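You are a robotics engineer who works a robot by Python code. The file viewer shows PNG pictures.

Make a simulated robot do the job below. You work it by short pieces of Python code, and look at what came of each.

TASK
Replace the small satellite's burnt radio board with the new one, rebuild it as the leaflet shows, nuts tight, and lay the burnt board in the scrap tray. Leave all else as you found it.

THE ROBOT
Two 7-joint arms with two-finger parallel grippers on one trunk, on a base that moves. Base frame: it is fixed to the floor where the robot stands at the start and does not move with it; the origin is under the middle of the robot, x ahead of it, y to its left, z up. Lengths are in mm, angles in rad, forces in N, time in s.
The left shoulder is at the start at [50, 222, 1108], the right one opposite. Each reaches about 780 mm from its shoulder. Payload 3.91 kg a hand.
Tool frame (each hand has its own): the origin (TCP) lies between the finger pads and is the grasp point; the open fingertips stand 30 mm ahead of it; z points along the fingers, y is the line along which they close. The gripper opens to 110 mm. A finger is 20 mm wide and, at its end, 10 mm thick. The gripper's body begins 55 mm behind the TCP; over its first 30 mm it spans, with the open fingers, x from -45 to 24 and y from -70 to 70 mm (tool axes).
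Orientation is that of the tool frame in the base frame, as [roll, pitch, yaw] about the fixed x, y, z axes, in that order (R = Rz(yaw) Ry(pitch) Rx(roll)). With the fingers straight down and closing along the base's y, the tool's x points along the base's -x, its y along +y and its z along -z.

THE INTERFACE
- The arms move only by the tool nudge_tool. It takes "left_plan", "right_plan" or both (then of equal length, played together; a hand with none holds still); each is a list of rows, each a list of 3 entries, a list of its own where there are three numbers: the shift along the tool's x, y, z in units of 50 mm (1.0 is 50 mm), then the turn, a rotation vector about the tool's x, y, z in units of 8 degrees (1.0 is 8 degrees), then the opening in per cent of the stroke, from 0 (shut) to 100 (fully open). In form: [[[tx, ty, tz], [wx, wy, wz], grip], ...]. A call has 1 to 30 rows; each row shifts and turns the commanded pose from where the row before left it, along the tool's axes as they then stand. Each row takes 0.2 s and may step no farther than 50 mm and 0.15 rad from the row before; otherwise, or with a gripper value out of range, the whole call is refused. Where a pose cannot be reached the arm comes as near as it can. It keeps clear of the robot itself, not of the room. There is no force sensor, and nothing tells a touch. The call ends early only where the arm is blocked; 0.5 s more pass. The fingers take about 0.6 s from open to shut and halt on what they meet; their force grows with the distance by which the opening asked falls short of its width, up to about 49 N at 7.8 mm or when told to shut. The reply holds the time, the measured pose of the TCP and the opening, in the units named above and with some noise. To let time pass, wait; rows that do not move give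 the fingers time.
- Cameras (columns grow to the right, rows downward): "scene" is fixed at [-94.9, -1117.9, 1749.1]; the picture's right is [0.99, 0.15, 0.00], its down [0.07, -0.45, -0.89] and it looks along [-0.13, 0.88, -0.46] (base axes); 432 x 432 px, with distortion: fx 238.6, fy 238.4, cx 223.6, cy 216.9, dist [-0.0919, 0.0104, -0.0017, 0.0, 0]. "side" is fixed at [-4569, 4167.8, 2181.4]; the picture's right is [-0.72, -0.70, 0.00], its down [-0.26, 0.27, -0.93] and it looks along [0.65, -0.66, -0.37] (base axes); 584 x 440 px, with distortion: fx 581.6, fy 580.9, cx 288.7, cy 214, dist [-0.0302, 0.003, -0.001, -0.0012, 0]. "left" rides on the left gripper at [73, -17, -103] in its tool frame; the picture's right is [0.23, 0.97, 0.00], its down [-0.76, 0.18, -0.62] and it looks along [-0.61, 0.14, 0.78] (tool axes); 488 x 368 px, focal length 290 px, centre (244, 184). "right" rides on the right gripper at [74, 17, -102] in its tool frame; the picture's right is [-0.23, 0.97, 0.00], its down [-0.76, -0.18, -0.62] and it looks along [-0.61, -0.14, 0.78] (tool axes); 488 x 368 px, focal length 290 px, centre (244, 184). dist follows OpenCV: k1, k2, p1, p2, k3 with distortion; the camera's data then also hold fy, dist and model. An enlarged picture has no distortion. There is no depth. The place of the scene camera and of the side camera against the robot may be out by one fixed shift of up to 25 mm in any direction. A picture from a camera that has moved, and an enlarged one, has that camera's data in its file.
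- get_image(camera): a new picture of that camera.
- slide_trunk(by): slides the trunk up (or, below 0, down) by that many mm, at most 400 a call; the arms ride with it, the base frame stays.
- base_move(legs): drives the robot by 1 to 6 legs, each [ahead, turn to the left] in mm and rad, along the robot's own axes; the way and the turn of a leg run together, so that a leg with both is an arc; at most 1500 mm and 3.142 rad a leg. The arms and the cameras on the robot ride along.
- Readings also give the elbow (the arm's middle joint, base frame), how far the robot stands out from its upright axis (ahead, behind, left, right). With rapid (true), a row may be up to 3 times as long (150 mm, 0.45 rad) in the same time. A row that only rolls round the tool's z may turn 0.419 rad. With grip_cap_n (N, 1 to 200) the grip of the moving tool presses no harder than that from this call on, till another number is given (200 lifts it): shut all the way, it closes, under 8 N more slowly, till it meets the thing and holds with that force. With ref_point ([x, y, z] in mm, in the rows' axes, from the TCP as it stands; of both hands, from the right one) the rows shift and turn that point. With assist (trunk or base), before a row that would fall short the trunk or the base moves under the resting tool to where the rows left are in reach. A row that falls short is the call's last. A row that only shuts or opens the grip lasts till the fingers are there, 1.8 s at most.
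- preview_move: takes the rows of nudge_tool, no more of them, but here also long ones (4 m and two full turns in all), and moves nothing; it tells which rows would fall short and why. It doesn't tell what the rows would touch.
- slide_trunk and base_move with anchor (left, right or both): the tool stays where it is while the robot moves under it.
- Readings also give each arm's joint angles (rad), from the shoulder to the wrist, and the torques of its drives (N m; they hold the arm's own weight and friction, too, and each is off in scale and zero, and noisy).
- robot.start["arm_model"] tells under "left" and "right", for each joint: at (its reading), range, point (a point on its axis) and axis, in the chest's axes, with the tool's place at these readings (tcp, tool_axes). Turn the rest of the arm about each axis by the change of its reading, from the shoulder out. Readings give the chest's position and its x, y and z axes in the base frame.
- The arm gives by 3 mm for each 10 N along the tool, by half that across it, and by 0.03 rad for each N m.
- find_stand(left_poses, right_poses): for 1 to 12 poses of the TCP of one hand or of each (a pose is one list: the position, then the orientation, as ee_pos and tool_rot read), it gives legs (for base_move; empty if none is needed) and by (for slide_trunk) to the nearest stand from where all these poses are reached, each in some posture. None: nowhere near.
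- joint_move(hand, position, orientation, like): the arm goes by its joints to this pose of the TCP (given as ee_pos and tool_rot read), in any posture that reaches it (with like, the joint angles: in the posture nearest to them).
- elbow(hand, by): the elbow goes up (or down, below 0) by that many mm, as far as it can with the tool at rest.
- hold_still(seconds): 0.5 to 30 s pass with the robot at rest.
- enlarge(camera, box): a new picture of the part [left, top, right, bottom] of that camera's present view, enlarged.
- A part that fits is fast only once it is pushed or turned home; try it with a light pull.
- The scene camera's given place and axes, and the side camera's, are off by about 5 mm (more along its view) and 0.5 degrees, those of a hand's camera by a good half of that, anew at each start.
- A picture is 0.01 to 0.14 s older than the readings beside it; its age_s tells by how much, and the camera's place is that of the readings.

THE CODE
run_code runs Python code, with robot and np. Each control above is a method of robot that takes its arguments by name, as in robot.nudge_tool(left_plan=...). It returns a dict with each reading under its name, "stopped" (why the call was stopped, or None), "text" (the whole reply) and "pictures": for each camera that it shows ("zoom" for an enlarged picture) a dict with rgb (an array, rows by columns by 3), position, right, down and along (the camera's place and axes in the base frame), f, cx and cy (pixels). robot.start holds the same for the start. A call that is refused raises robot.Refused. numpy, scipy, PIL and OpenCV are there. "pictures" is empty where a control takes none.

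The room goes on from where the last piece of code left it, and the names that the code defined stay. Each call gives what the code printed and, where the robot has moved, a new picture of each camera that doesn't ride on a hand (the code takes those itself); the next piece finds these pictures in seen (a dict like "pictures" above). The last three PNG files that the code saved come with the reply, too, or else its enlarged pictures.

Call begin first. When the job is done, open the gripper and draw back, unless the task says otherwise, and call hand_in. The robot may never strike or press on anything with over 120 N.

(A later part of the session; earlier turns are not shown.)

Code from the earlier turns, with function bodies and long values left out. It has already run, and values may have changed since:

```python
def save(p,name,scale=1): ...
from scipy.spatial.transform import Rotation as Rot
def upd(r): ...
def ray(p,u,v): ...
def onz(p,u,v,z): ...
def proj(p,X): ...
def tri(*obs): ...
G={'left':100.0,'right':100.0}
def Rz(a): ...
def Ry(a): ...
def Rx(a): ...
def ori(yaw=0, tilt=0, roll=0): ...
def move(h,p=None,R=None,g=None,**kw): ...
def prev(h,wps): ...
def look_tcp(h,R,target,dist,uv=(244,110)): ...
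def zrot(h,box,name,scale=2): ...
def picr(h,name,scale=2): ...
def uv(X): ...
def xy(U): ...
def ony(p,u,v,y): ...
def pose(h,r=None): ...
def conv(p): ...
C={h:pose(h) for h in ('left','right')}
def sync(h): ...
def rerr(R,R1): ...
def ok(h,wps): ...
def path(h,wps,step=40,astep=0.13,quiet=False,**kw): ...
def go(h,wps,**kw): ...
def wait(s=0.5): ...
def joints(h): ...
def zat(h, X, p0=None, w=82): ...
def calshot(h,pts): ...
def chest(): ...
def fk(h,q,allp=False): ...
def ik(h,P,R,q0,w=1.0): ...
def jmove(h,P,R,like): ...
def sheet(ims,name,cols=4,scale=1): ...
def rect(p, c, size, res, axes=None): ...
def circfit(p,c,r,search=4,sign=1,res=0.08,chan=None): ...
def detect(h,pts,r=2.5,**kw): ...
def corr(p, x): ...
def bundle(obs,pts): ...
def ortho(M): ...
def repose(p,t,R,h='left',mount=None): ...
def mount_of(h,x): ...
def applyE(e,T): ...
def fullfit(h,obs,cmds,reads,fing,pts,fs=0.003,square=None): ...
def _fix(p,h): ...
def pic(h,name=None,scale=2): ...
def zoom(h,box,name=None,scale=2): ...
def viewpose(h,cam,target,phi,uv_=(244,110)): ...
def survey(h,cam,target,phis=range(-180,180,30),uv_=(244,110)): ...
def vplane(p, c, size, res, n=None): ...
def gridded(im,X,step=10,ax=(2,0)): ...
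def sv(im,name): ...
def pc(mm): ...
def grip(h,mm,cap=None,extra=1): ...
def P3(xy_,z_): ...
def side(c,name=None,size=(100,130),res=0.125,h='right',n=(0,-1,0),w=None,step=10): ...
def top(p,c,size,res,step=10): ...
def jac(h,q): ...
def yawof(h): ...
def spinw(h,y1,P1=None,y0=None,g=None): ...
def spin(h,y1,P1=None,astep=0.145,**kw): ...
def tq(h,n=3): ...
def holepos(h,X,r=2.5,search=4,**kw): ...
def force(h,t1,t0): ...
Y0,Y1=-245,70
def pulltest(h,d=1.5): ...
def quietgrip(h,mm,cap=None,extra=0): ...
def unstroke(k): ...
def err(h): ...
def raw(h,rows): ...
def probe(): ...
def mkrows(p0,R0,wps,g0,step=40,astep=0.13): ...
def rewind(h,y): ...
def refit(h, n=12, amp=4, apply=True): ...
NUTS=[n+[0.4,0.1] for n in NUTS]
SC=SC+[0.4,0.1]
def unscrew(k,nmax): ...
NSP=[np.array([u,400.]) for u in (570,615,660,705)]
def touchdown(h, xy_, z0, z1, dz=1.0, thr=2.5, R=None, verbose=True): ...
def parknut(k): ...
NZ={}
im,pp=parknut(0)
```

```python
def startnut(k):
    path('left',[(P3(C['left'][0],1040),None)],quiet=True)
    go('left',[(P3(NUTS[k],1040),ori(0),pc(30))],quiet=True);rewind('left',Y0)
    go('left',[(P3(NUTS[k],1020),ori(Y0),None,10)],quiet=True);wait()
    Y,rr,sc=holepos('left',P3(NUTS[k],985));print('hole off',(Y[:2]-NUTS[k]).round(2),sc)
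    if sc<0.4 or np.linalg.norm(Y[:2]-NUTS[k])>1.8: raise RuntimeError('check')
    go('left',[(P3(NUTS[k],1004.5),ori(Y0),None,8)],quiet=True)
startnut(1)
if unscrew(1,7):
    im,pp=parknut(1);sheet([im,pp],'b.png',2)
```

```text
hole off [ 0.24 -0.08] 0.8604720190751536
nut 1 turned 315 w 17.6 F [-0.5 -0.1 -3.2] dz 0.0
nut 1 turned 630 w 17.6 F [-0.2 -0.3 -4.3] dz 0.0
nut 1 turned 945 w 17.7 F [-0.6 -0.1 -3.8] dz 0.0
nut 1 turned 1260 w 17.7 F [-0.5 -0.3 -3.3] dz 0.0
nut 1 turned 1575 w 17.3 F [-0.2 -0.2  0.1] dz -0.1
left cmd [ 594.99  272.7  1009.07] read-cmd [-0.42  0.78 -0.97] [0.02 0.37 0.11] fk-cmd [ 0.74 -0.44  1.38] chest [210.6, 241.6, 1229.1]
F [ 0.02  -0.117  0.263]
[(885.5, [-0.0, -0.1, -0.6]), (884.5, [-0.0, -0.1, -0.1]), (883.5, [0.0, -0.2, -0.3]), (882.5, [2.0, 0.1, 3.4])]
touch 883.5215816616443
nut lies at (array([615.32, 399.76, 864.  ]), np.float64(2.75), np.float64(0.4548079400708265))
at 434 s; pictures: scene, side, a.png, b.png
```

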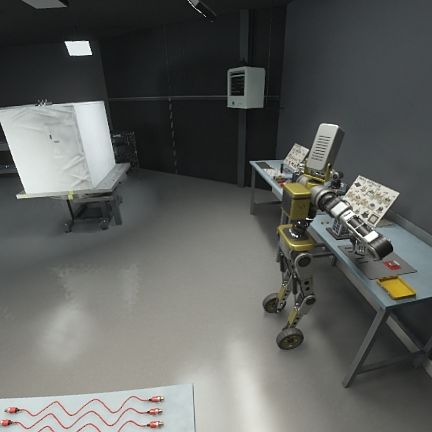

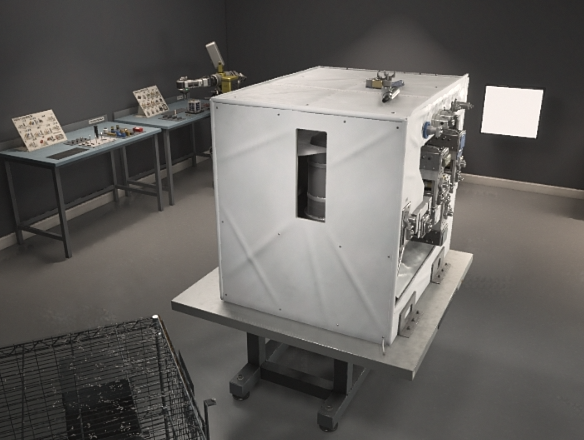

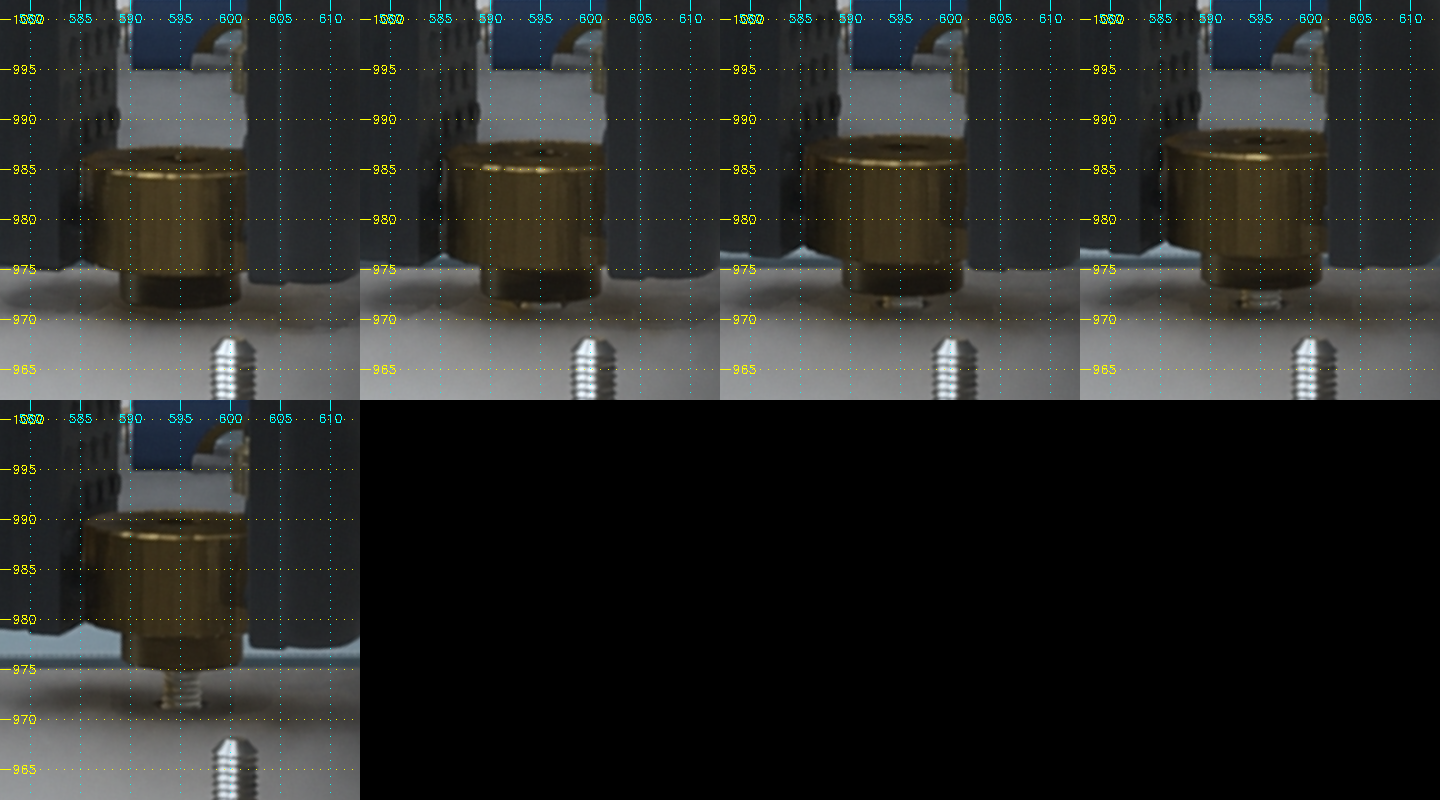

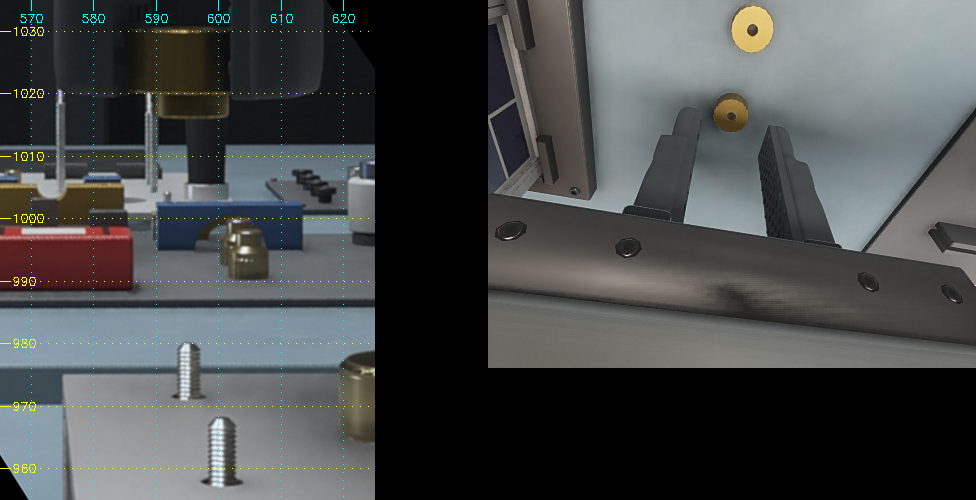

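```python
startnut(2)
if unscrew(2,7):
    im,pp=parknut(2);sheet([im,pp],'b.png',2)
```

```text
hole off [ 0.88 -1.04] 0.813816333805832
nut 2 turned 315 w 17.5 F [-0.8 -0.5 -8. ] dz 0.1
nut 2 turned 630 w 17.7 F [ 2.4 -0.3 -4.5] dz 0.0
nut 2 turned 945 w 17.6 F [-0.2 -0.4 -6.1] dz 0.0
nut 2 turned 1260 w 17.5 F [-0.4 -0.3 -3.4] dz 0.0
nut 2 turned 1575 w 17.7 F [-0.3 -2.2 -0.3] dz 0.2
left cmd [ 654.97  272.87 1009.05] read-cmd [ 0.35 -0.81  0.15] [0.28 0.09 0.39] fk-cmd [ 1.28  0.1  -1.13] chest [210.4, 241.4, 1230.4]
F [0.025 0.389 0.619]
[(885.5, [-0.0, 0.1, -0.3]), (884.5, [0.0, 0.1, 0.0]), (883.5, [0.5, 0.4, 1.1]), (882.5, [-1.4, 0.2, 3.1])]
touch 883.4348562409864
nut lies at (array([658.96, 399.28, 864.  ]), np.float64(2.5), np.float64(0.7424296826169249))
at 542 s; pictures: scene, side, a.png, b.png
```

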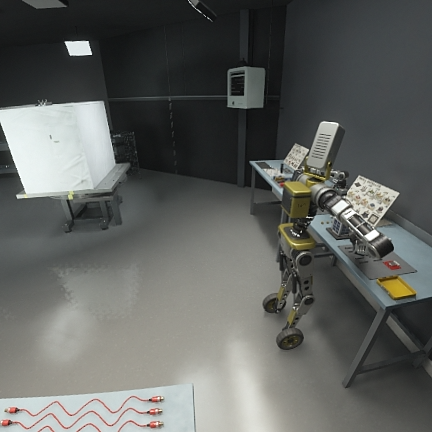

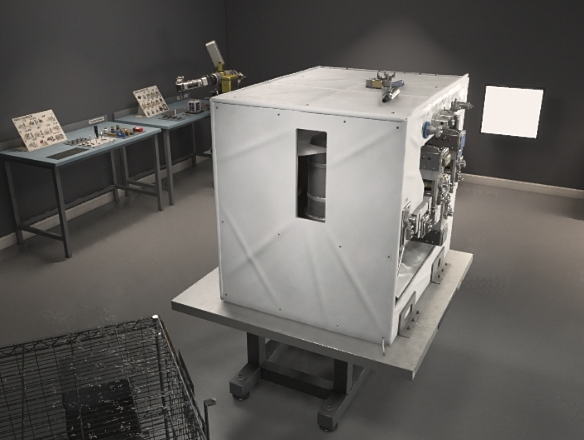

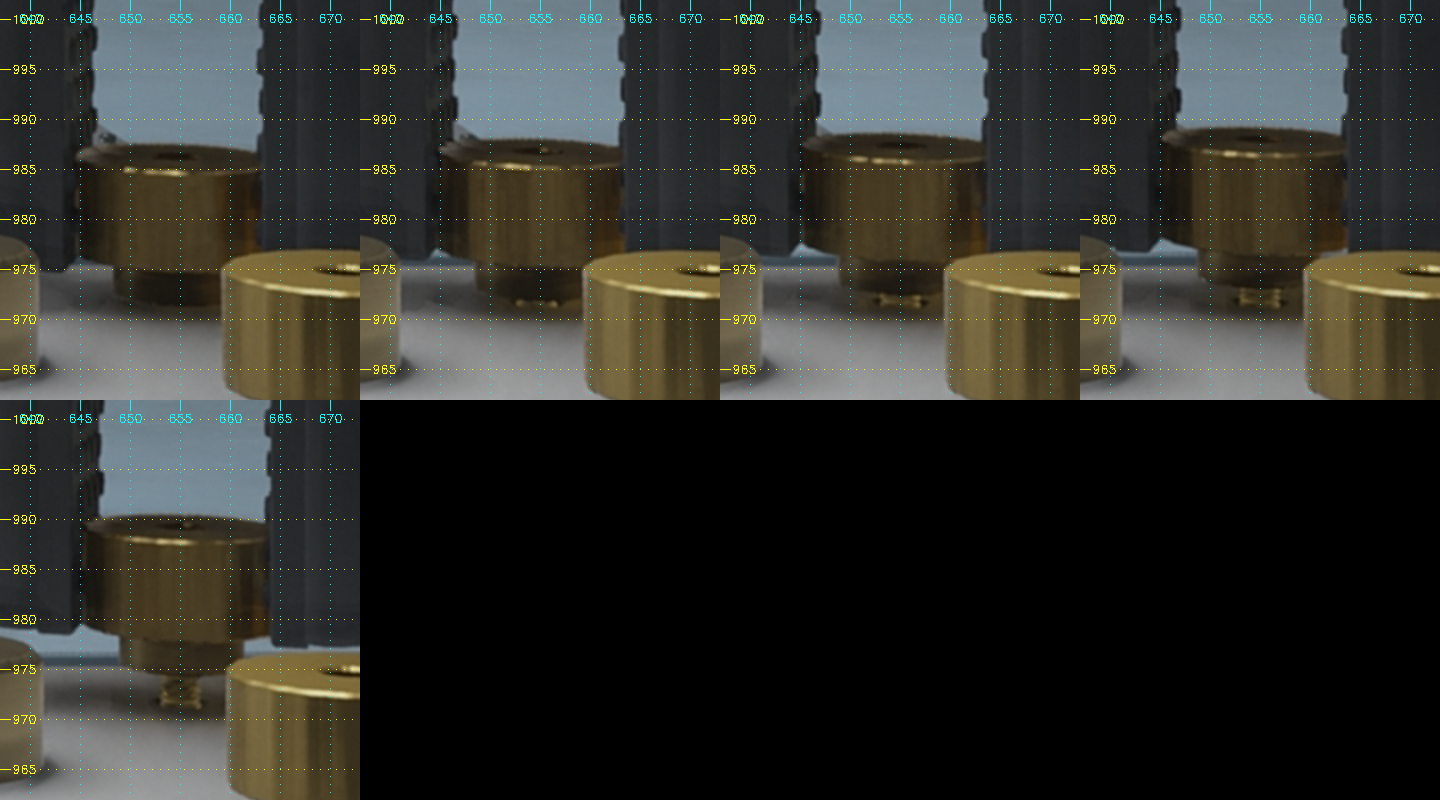

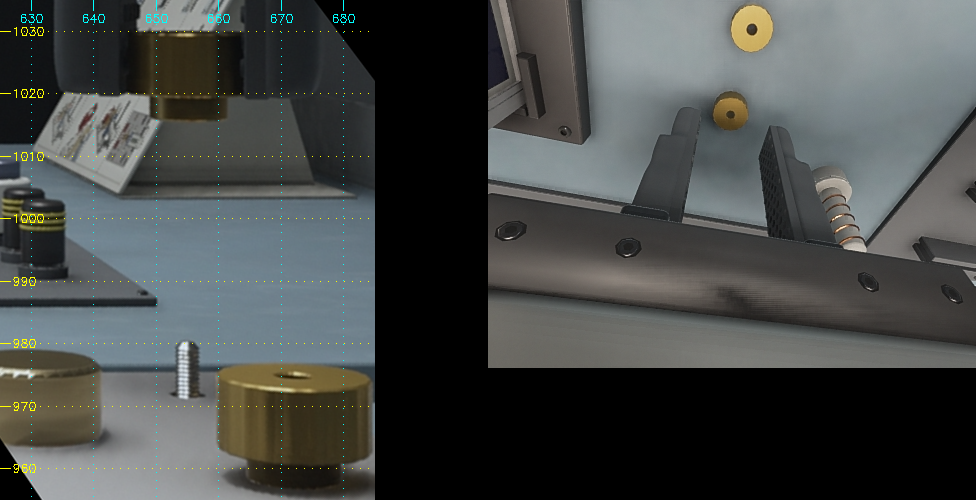

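```python
startnut(3)
if unscrew(3,7):
    im,pp=parknut(3);sheet([im,pp],'b.png',2)
```

```text
hole off [-0.32  0.64] 0.8778328857047951
nut 3 turned 315 w 17.5 F [ 0.1  1.5 -7.2] dz 0.0
nut 3 turned 630 w 17.7 F [-0.5 -0.3 -3.1] dz 0.1
nut 3 turned 945 w 17.6 F [-1.4 -1.9 -5.9] dz -0.4
nut 3 turned 1260 w 17.8 F [ 2.  -0.4 -6.9] dz 0.0
nut 3 turned 1575 w 17.7 F [-0.  -0.1 -0.1] dz 3.4
left cmd [ 655.19  212.94 1009.05] read-cmd [-0.7  -0.35  0.95] [0.05 0.12 0.68] fk-cmd [ 1.37  0.02 -0.46] chest [210.4, 241.4, 1232.2]
F [-0.04   0.031  0.256]
[(885.5, [0.1, -0.0, -0.5]), (884.5, [0.1, -0.0, -0.3]), (883.5, [0.1, 0.0, -0.3]), (882.5, [0.2, 0.1, -0.2]), (881.5, [-0.2, 0.3, 2.9])]
touch 882.3698253839066
nut lies at (array([703.72, 399.52, 864.  ]), np.float64(2.5), np.float64(0.8190193995848181))
at 651 s; pictures: scene, side, a.png, b.png
```

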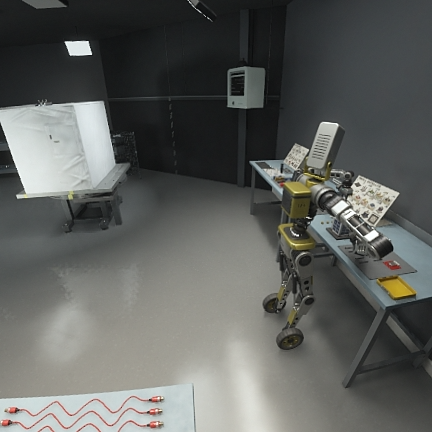

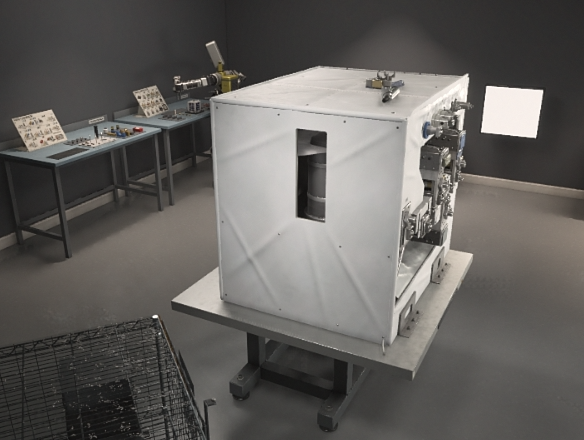

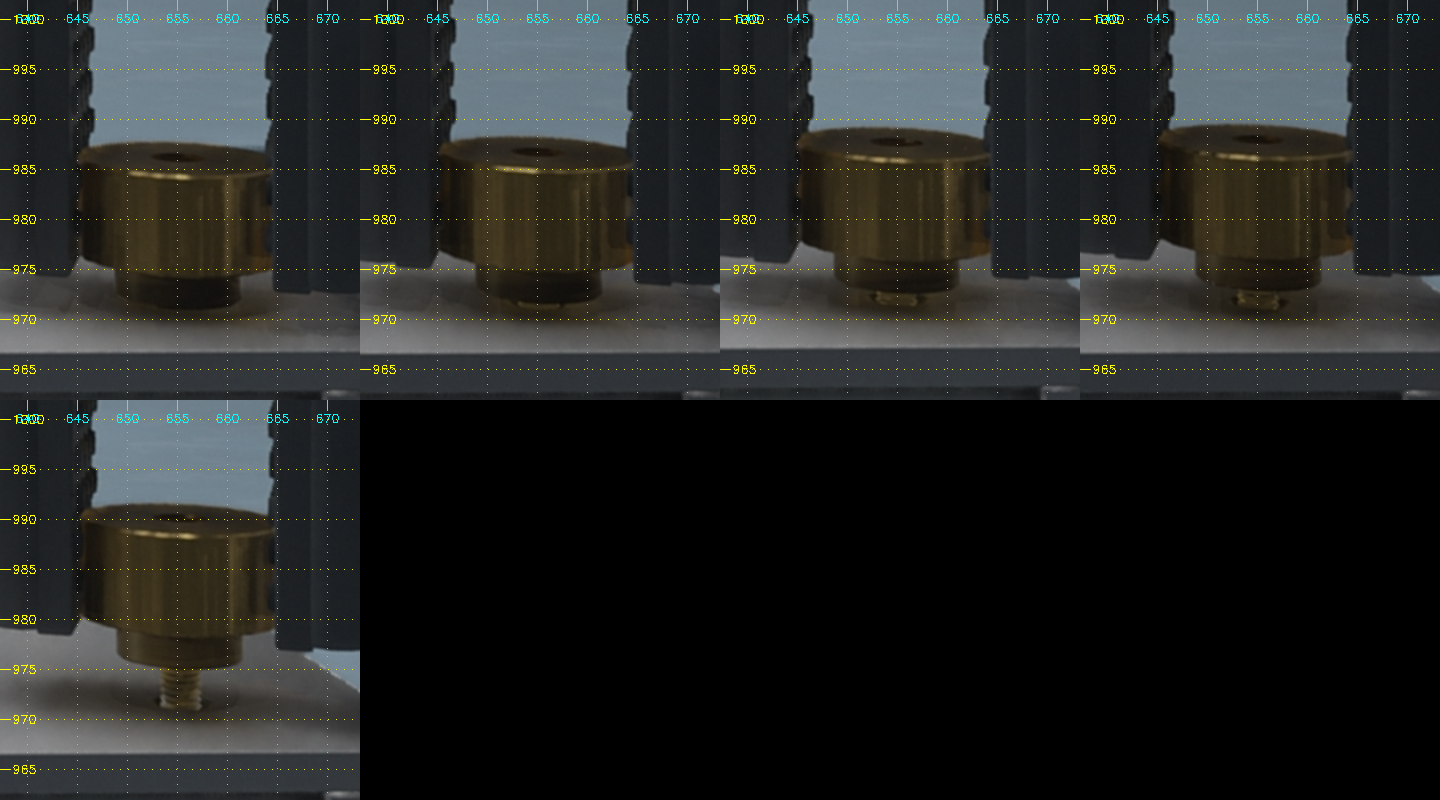

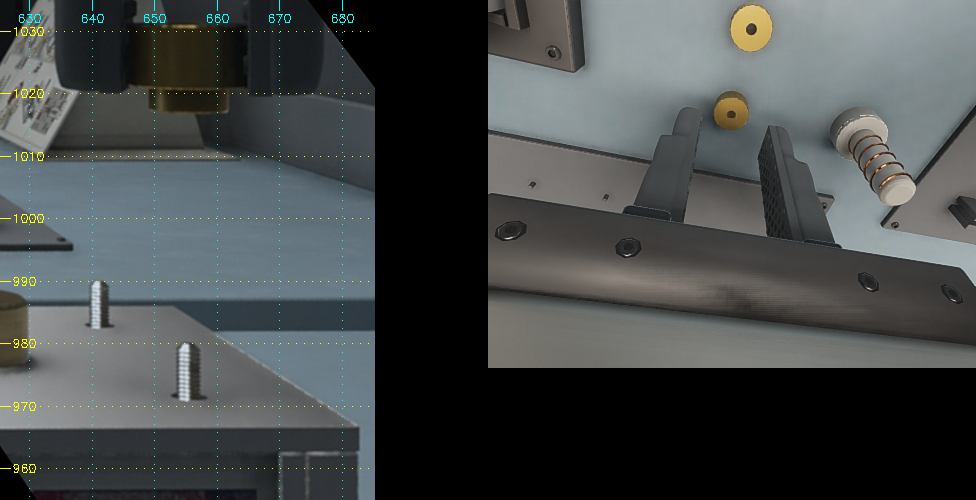

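```python
go('left',[(P3(SC,1050),ori(0),pc(70))]);refit('left',12)
def ztop(h,c,size,res,step=10,p0=None):
    p0=p0 or pic(h);c=np.array(c,float);s=np.array(size if not np.isscalar(size) else (size,size))/2
    U=proj(p0,np.array([c+[a*s[0],b*s[1],0] for a in(-1,1) for b in (-1,1)]))
    lo=np.maximum(U.min(0),0);hi=np.minimum(U.max(0),[488,368]);m=(lo+hi)/2;w=max(82,hi[0]-lo[0],(hi[1]-lo[1])*488/368);w=min(w,488);hh=w*368/488
    m=[np.clip(m[0],w/2,488-w/2),np.clip(m[1],hh/2,368-hh/2)]
    z_=zoom(h,[round(m[0]-w/2),round(m[1]-hh/2),round(m[0]+w/2),round(m[1]+hh/2)])
    im,X=rect(z_,c,size,res);return gridded(im,X,step,ax=(0,1)),z_
im,_=ztop('left',P3(SC,971.2),116,0.125);sv(im,'a.png')
ims=[ztop('left',P3(n,980),14,0.04,2)[0] for n in NUTS]+[ztop('left',P3(n,971.2),14,0.04,2)[0] for n in NUTS];sheet(ims,'b.png',4)
```

```text
left at [ 623.5  243.5 1049.7] err [-1.68  0.68 -0.26] rot [ 0.15 -0.25  0.51] w 69.7
left offset [0.55 0.03 0.26] sd [0.71 0.79 0.63] rot [-0.01  0.06  0.63] sd [0.14 0.07 0.14]
at 666 s; pictures: scene, side, a.png, b.png
```

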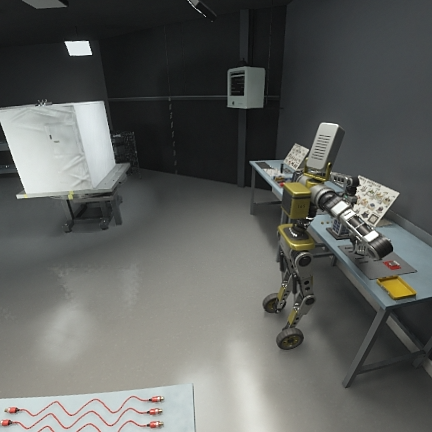

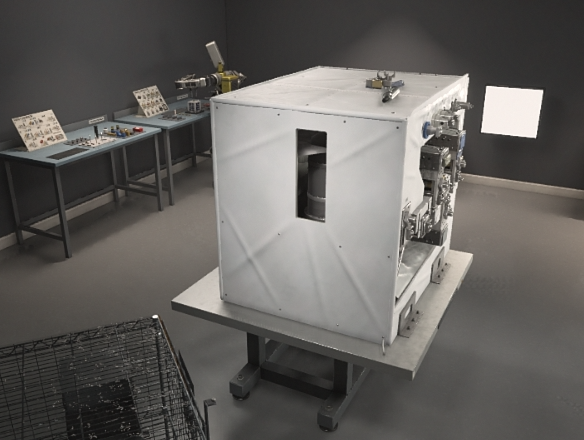

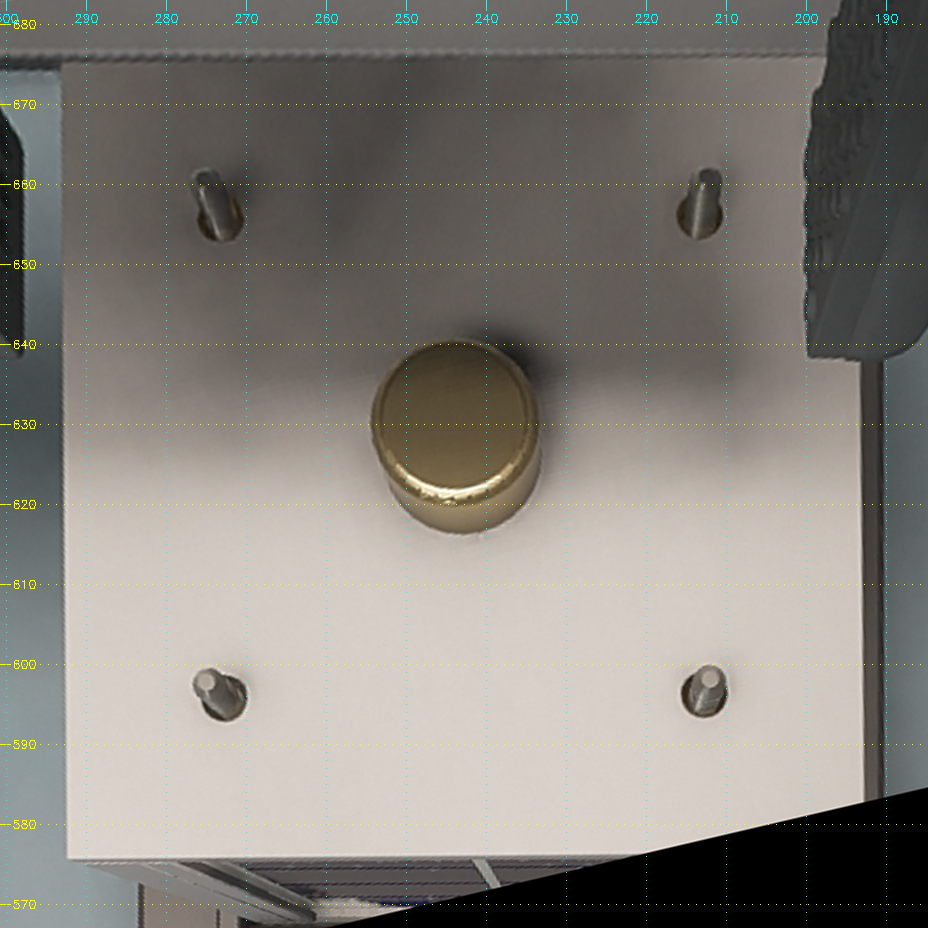

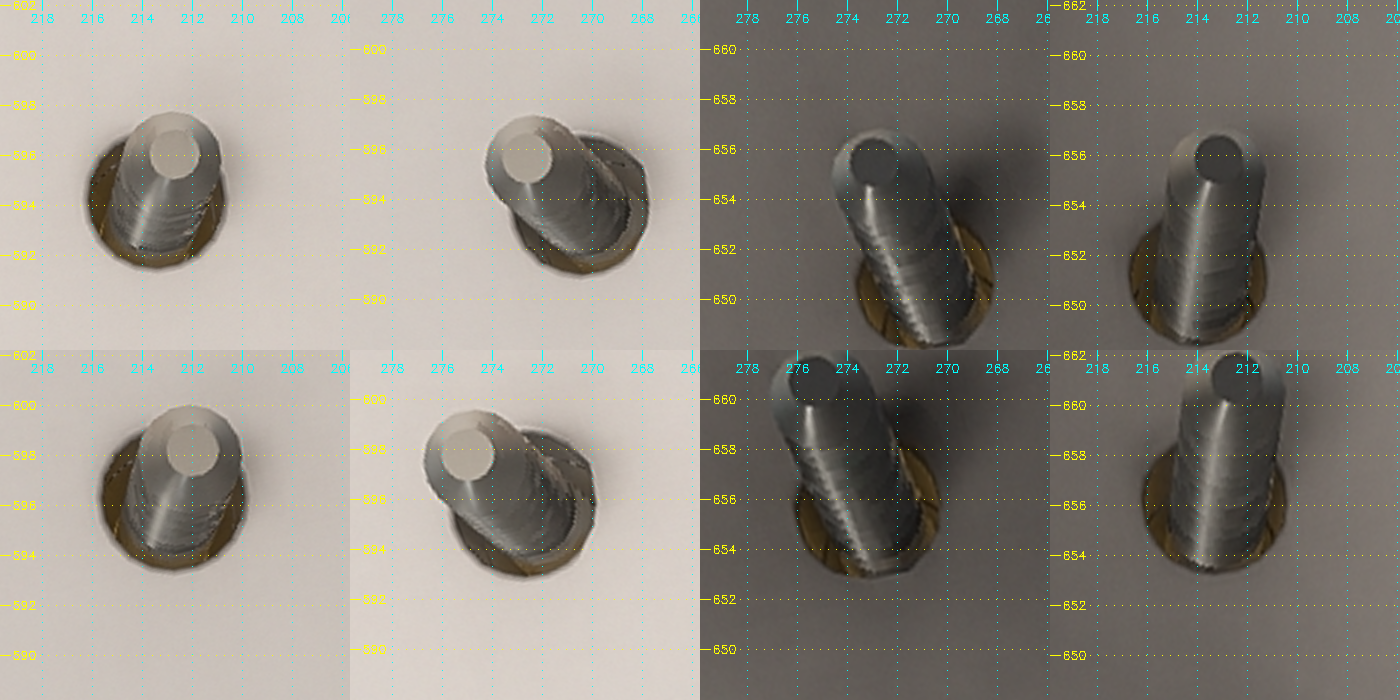

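```python
SC=np.array([625.8,242.85]);SYAW=0.35
def rods(): return [SC+Rz(SYAW)[:2,:2]@np.array(d) for d in ([-30,-30],[-30,30],[30,30],[30,-30])]
go('left',[(P3([625.9,242.9],1020),ori(SYAW),pc(34),15),(P3([625.9,242.9],1003),None,None,8)]);wait()
grip('left',0,40,2);LIDREF=pic('left');LIDT=C['left']
def liftcheck(h,steps,thr=5):
    t0=tq(h,4);p=C[h][0].copy();out=[]
    for d in steps:
        path(h,[(p+[0,0,d],None,None,3)],quiet=True);F=force(h,tq(h,3),t0);out.append((d,F.round(1).tolist()))
        if F[2]<-thr: print(out);raise RuntimeError('holds')
    print(out)
liftcheck('left',[1.5,3,6,10,15,20,26,32,40,50])
side(P3(SC,995),'a.png',(110,130),0.14);pic('left','b.png');
```

```text
left at [ 624.3  242.4 1002.1] err [-1.59 -0.5  -0.85] rot [-0.09  0.03 -0.17] w 34.2
left grip 0 -> 19.1
[(1.5, [-0.2, 0.0, -1.4]), (3, [-0.0, 0.1, -1.3]), (6, [-0.2, 0.1, -1.7]), (10, [-0.1, -0.0, -1.5]), (15, [0.2, 0.1, -1.5]), (20, [0.0, 0.1, -0.7]), (26, [-0.0, 0.0, -1.8]), (32, [-0.4, -0.0, -0.8]), (40, [-0.0, 0.1, -1.0]), (50, [-0.3, -0.0, -1.5])]
at 687 s; pictures: scene, side, a.png, b.png
```

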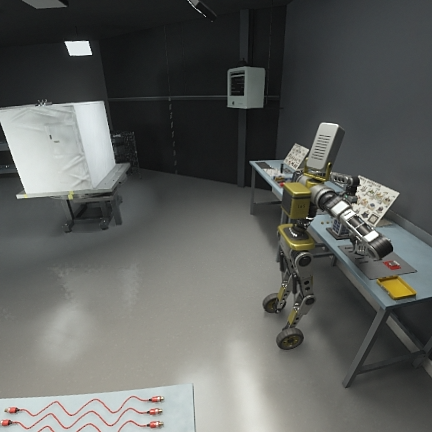

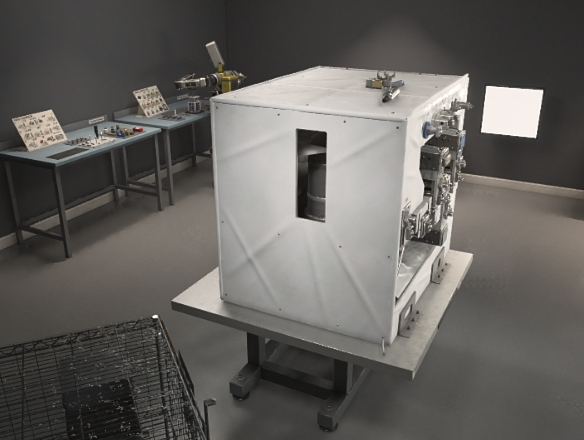

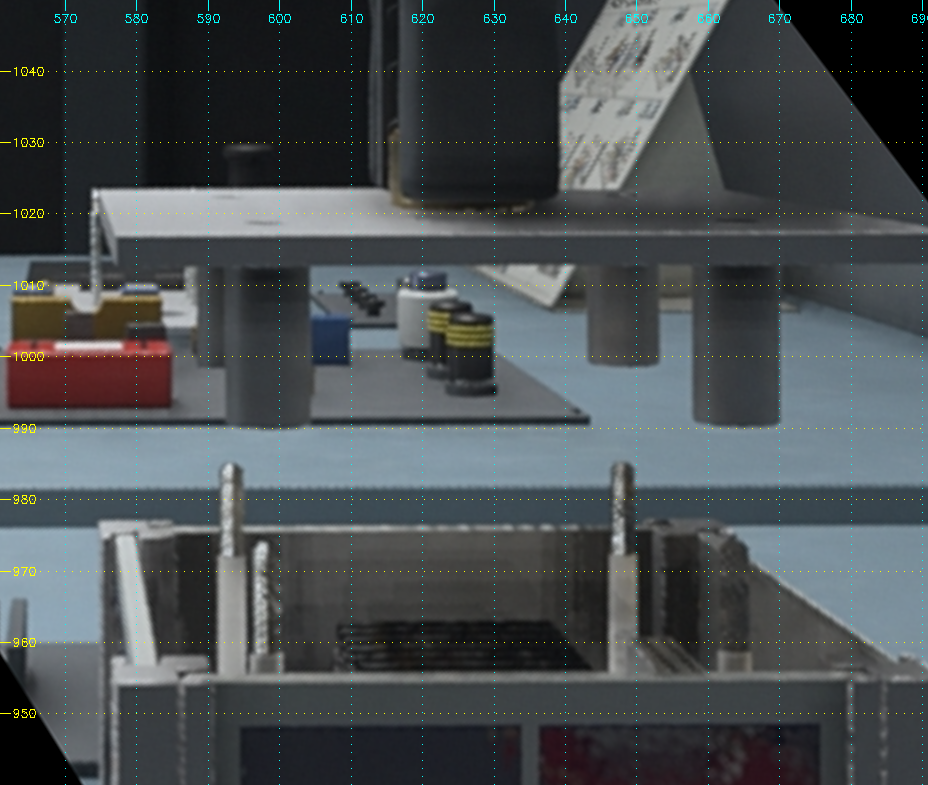

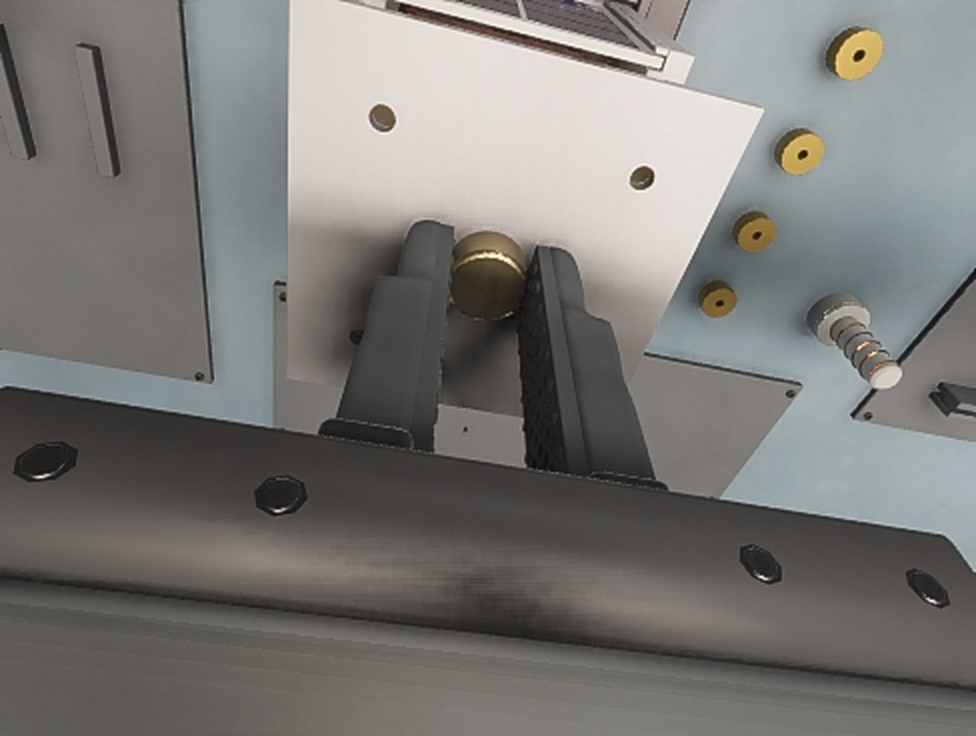

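```python
LIDP=np.array([815,420.])
go('left',[(P3(C['left'][0],1065),None),(P3(LIDP,1065),None,None,25),(P3(LIDP,922),None,None,25)])
z_,zt=touchdown('left',LIDP,917,906);print(zt)
path('left',[(P3(LIDP,zt-0.2),None)]);LIDZ=zt;LIDP1=pic('left');grip('left',36)
path('left',[(P3(LIDP,935),None,None,10),(P3(LIDP,1000),None)]);wait();pic('left','b.png')
go('left',[(P3(LIDP,1060),None),(P3(SC+[25,0],1070),ori(0,-10),pc(110))]);wait()
im,_=ztop('left',P3(SC,955),125,0.13);sv(im,'a.png');pic('left','c.png');
```

```text
left at [815.  419.6 921.7] err [ 0.06 -0.39 -0.27] rot [ 0.03  0.03 -0.17] w 19.1
[(916.0, [0.0, 0.1, -0.3]), (915.0, [-0.2, 0.1, 1.0]), (914.0, [-0.0, 0.2, 0.0]), (913.0, [-0.1, 0.3, 1.0]), (912.0, [0.0, 0.6, 4.5])]
913.3465118832681
left at [815.  421.8 914.2] err [0.   1.82 1.03] rot [-0.09  0.03 -0.17] w 19.1
left grip 36 -> 36.3
left at [ 815.3  421.2 1001.1] err [0.3  1.19 1.13] rot [-0.09 -0.08 -0.17] w 36.3
left at [ 649.4  243.4 1069.8] err [-1.31  0.55 -0.22] rot [ 0.01 -0.08 -0.28] w 110.1
at 705 s; pictures: scene, side, b.png, a.png, c.png
```

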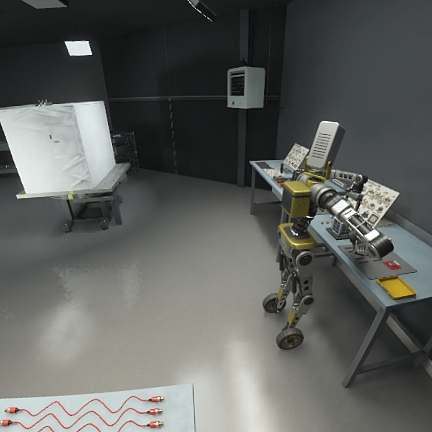

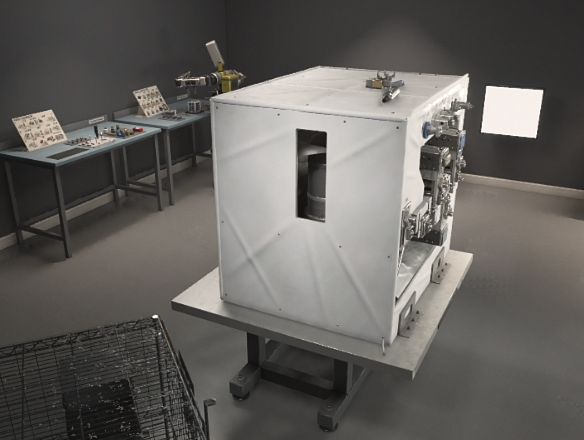

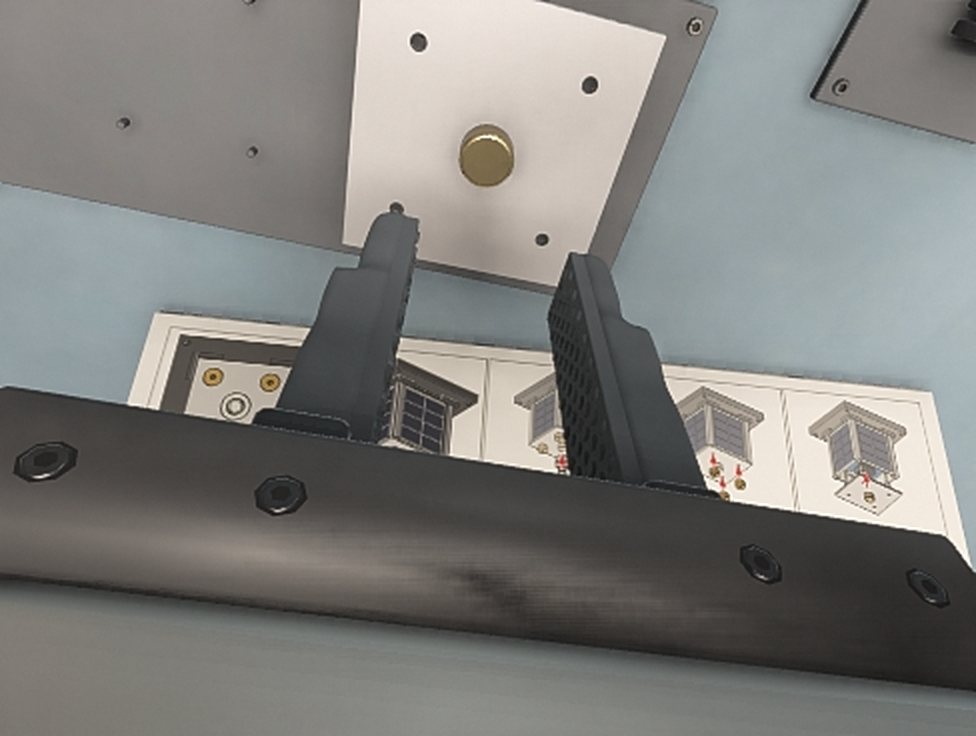

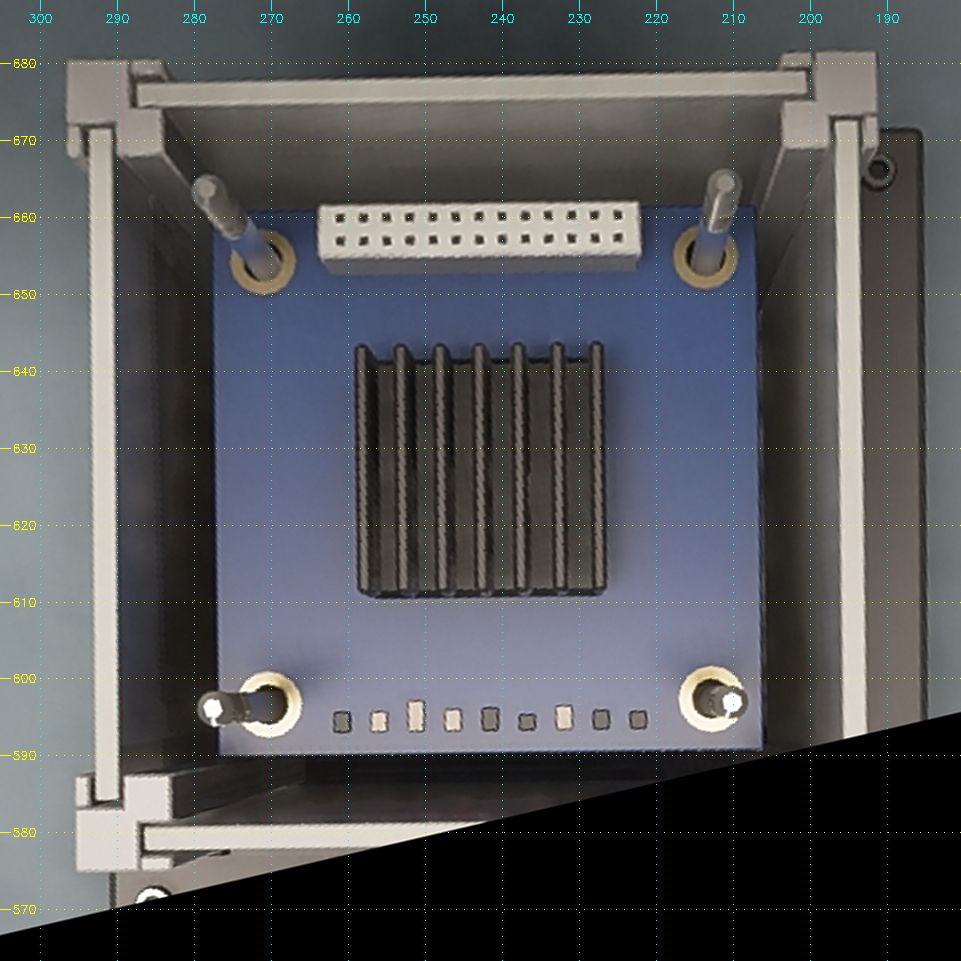

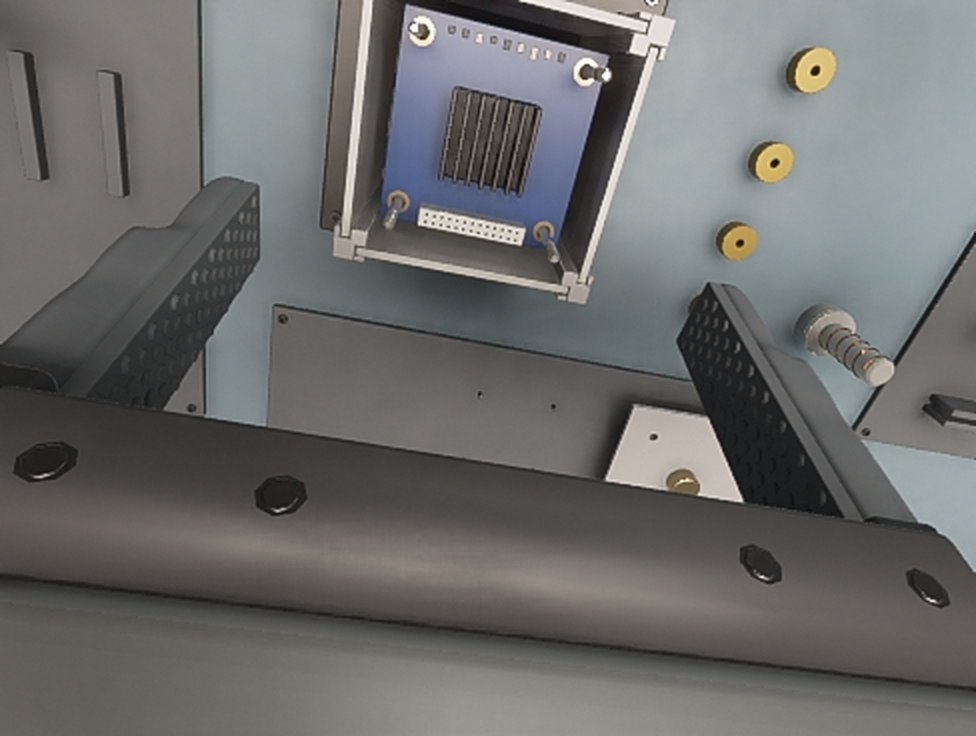

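```python
go('left',[(P3(SC+[15,0],1045),ori(0,-10),pc(110))]);wait()
p0=pic('left')
ims=[ztop('left',P3(SC+np.array(d),967.2),22,0.04,2,p0)[0] for d in ([44,44],[44,-44])]
go('left',[(P3(SC+[-35,0],1045),ori(0,-10),pc(110))]);wait()
p0=pic('left')
ims+=[ztop('left',P3(SC+np.array(d),967.2),22,0.04,2,p0)[0] for d in ([-44,44],[-44,-44])]
sheet(ims,'a.png',2)
go('left',[([600,400,1060],ori(0)),([640,600,1000],ori(-80))]);wait();joints('left')
k1=pic('left','b.png')
sv(top(k1,[640,610,873],(300,140),0.33,10),'c.png')
```

```text
left at [ 638.5  243.  1045.1] err [-2.31  0.17  0.13] rot [-0.11 -0.08 -0.26] w 110.1
left at [ 589.3  244.5 1044.7] err [-1.51  1.66 -0.34] rot [-0.06 -0.37 -0.21] w 110.1
left at [ 639.4  599.2 1000.4] err [-0.59 -0.75  0.38] rot [ 0.02  0.02 -0.  ] w 110.1
left [1.251, 1.47, -1.375, 1.854, 1.506, -1.463, -1.012] elbow [ 368.  688. 1223.]
at 712 s; pictures: scene, side, a.png, b.png, c.png
```

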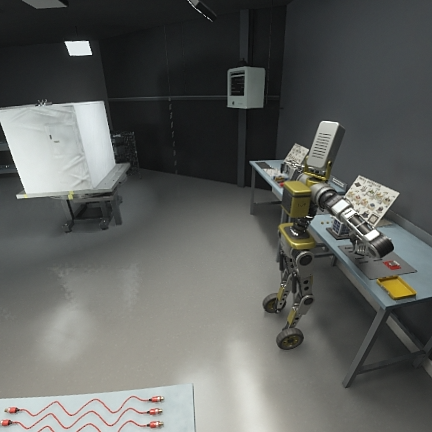

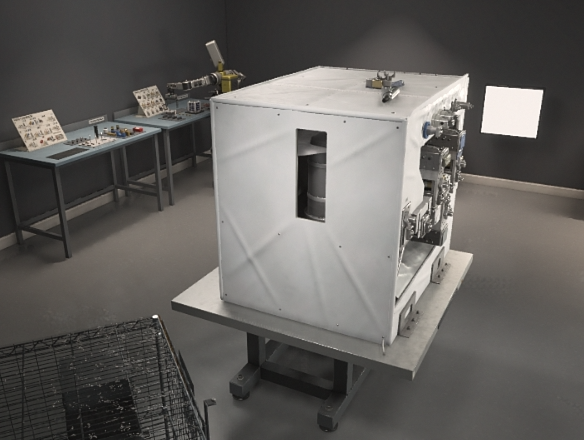

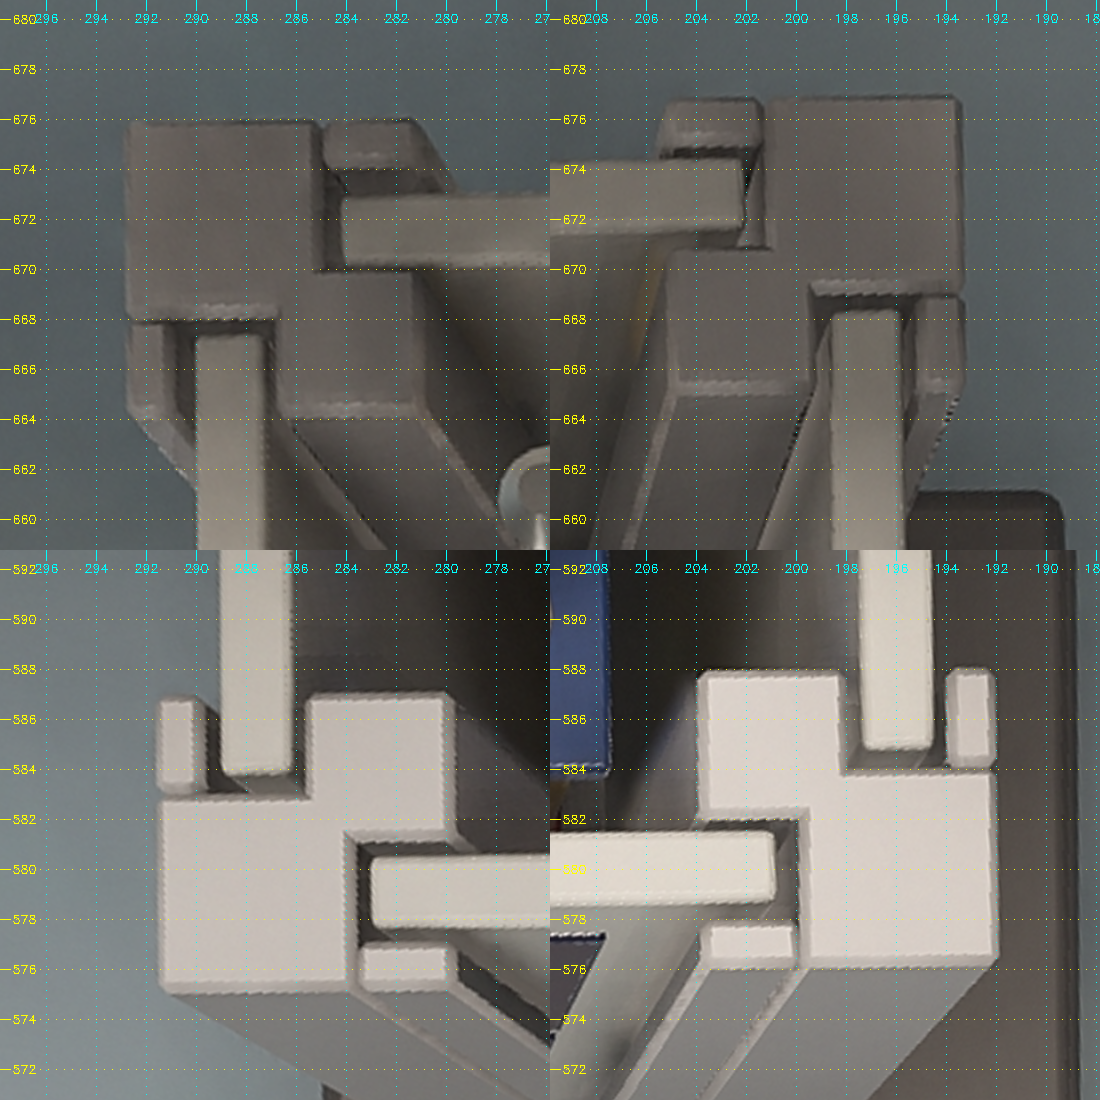

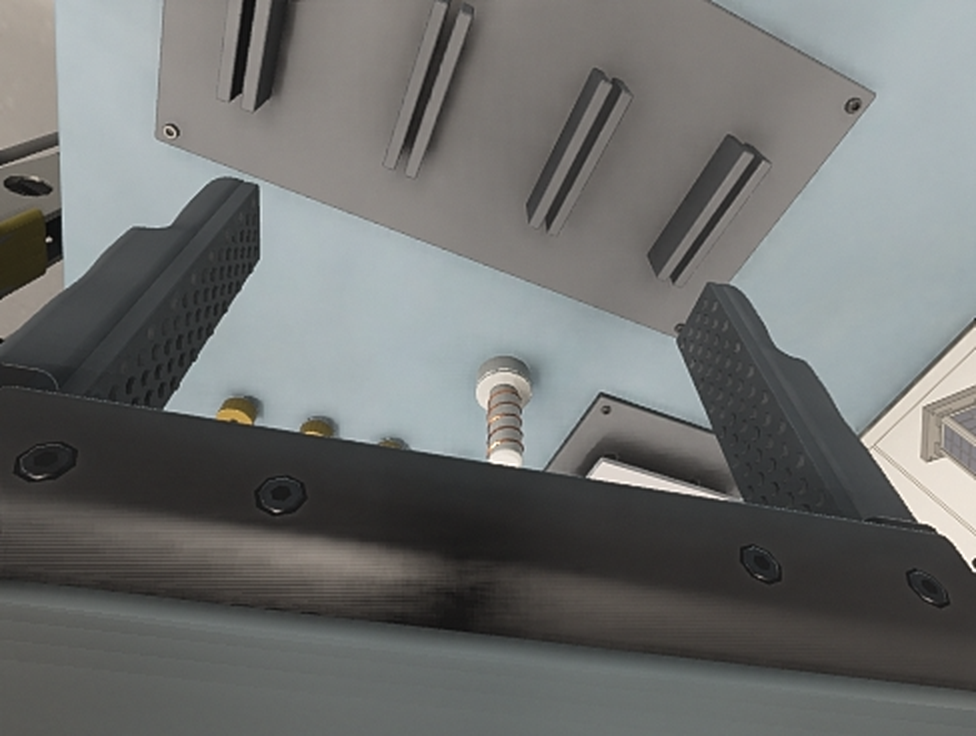

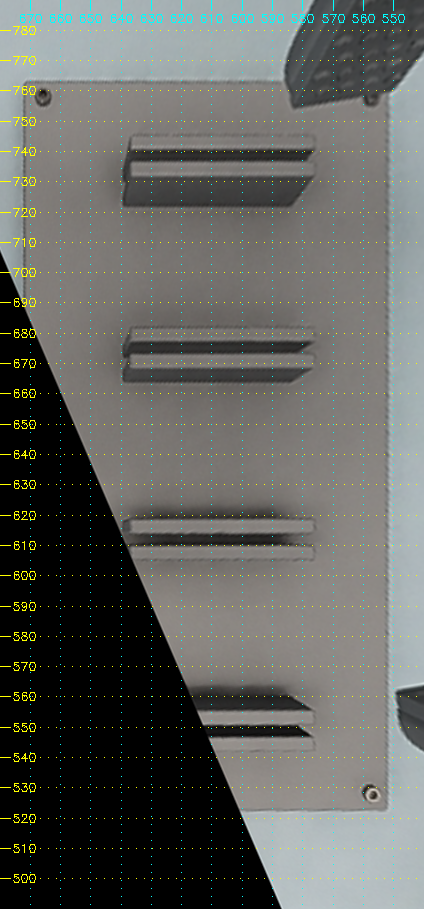

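```python
ims=[];RK=[]
for P,R in (([612,590,960],ori(-90)),([675,590,960],ori(-90)),([590,608,960],ori(0))):
    go('left',[(P,R)]);wait();p0=pic('left')
    for uu in (612,675):
        im,z_=ztop('left',[uu,607,875],(30,80),0.1,5,p0);ims.append(im);RK.append(z_)
sheet(ims,'a.png',2)
```

```text
left at [611.1 588.6 960.2] err [-0.87 -1.41  0.17] rot [0.26 0.13 0.17] w 110.1
left at [674.5 589.6 959.5] err [-0.5  -0.36 -0.52] rot [ 0.14  0.13 -0.11] w 110.1
left at [590.4 607.6 960.6] err [ 0.4  -0.4   0.57] rot [ 0.29  0.1  -0.05] w 110.1
at 718 s; pictures: scene, side, a.png
```

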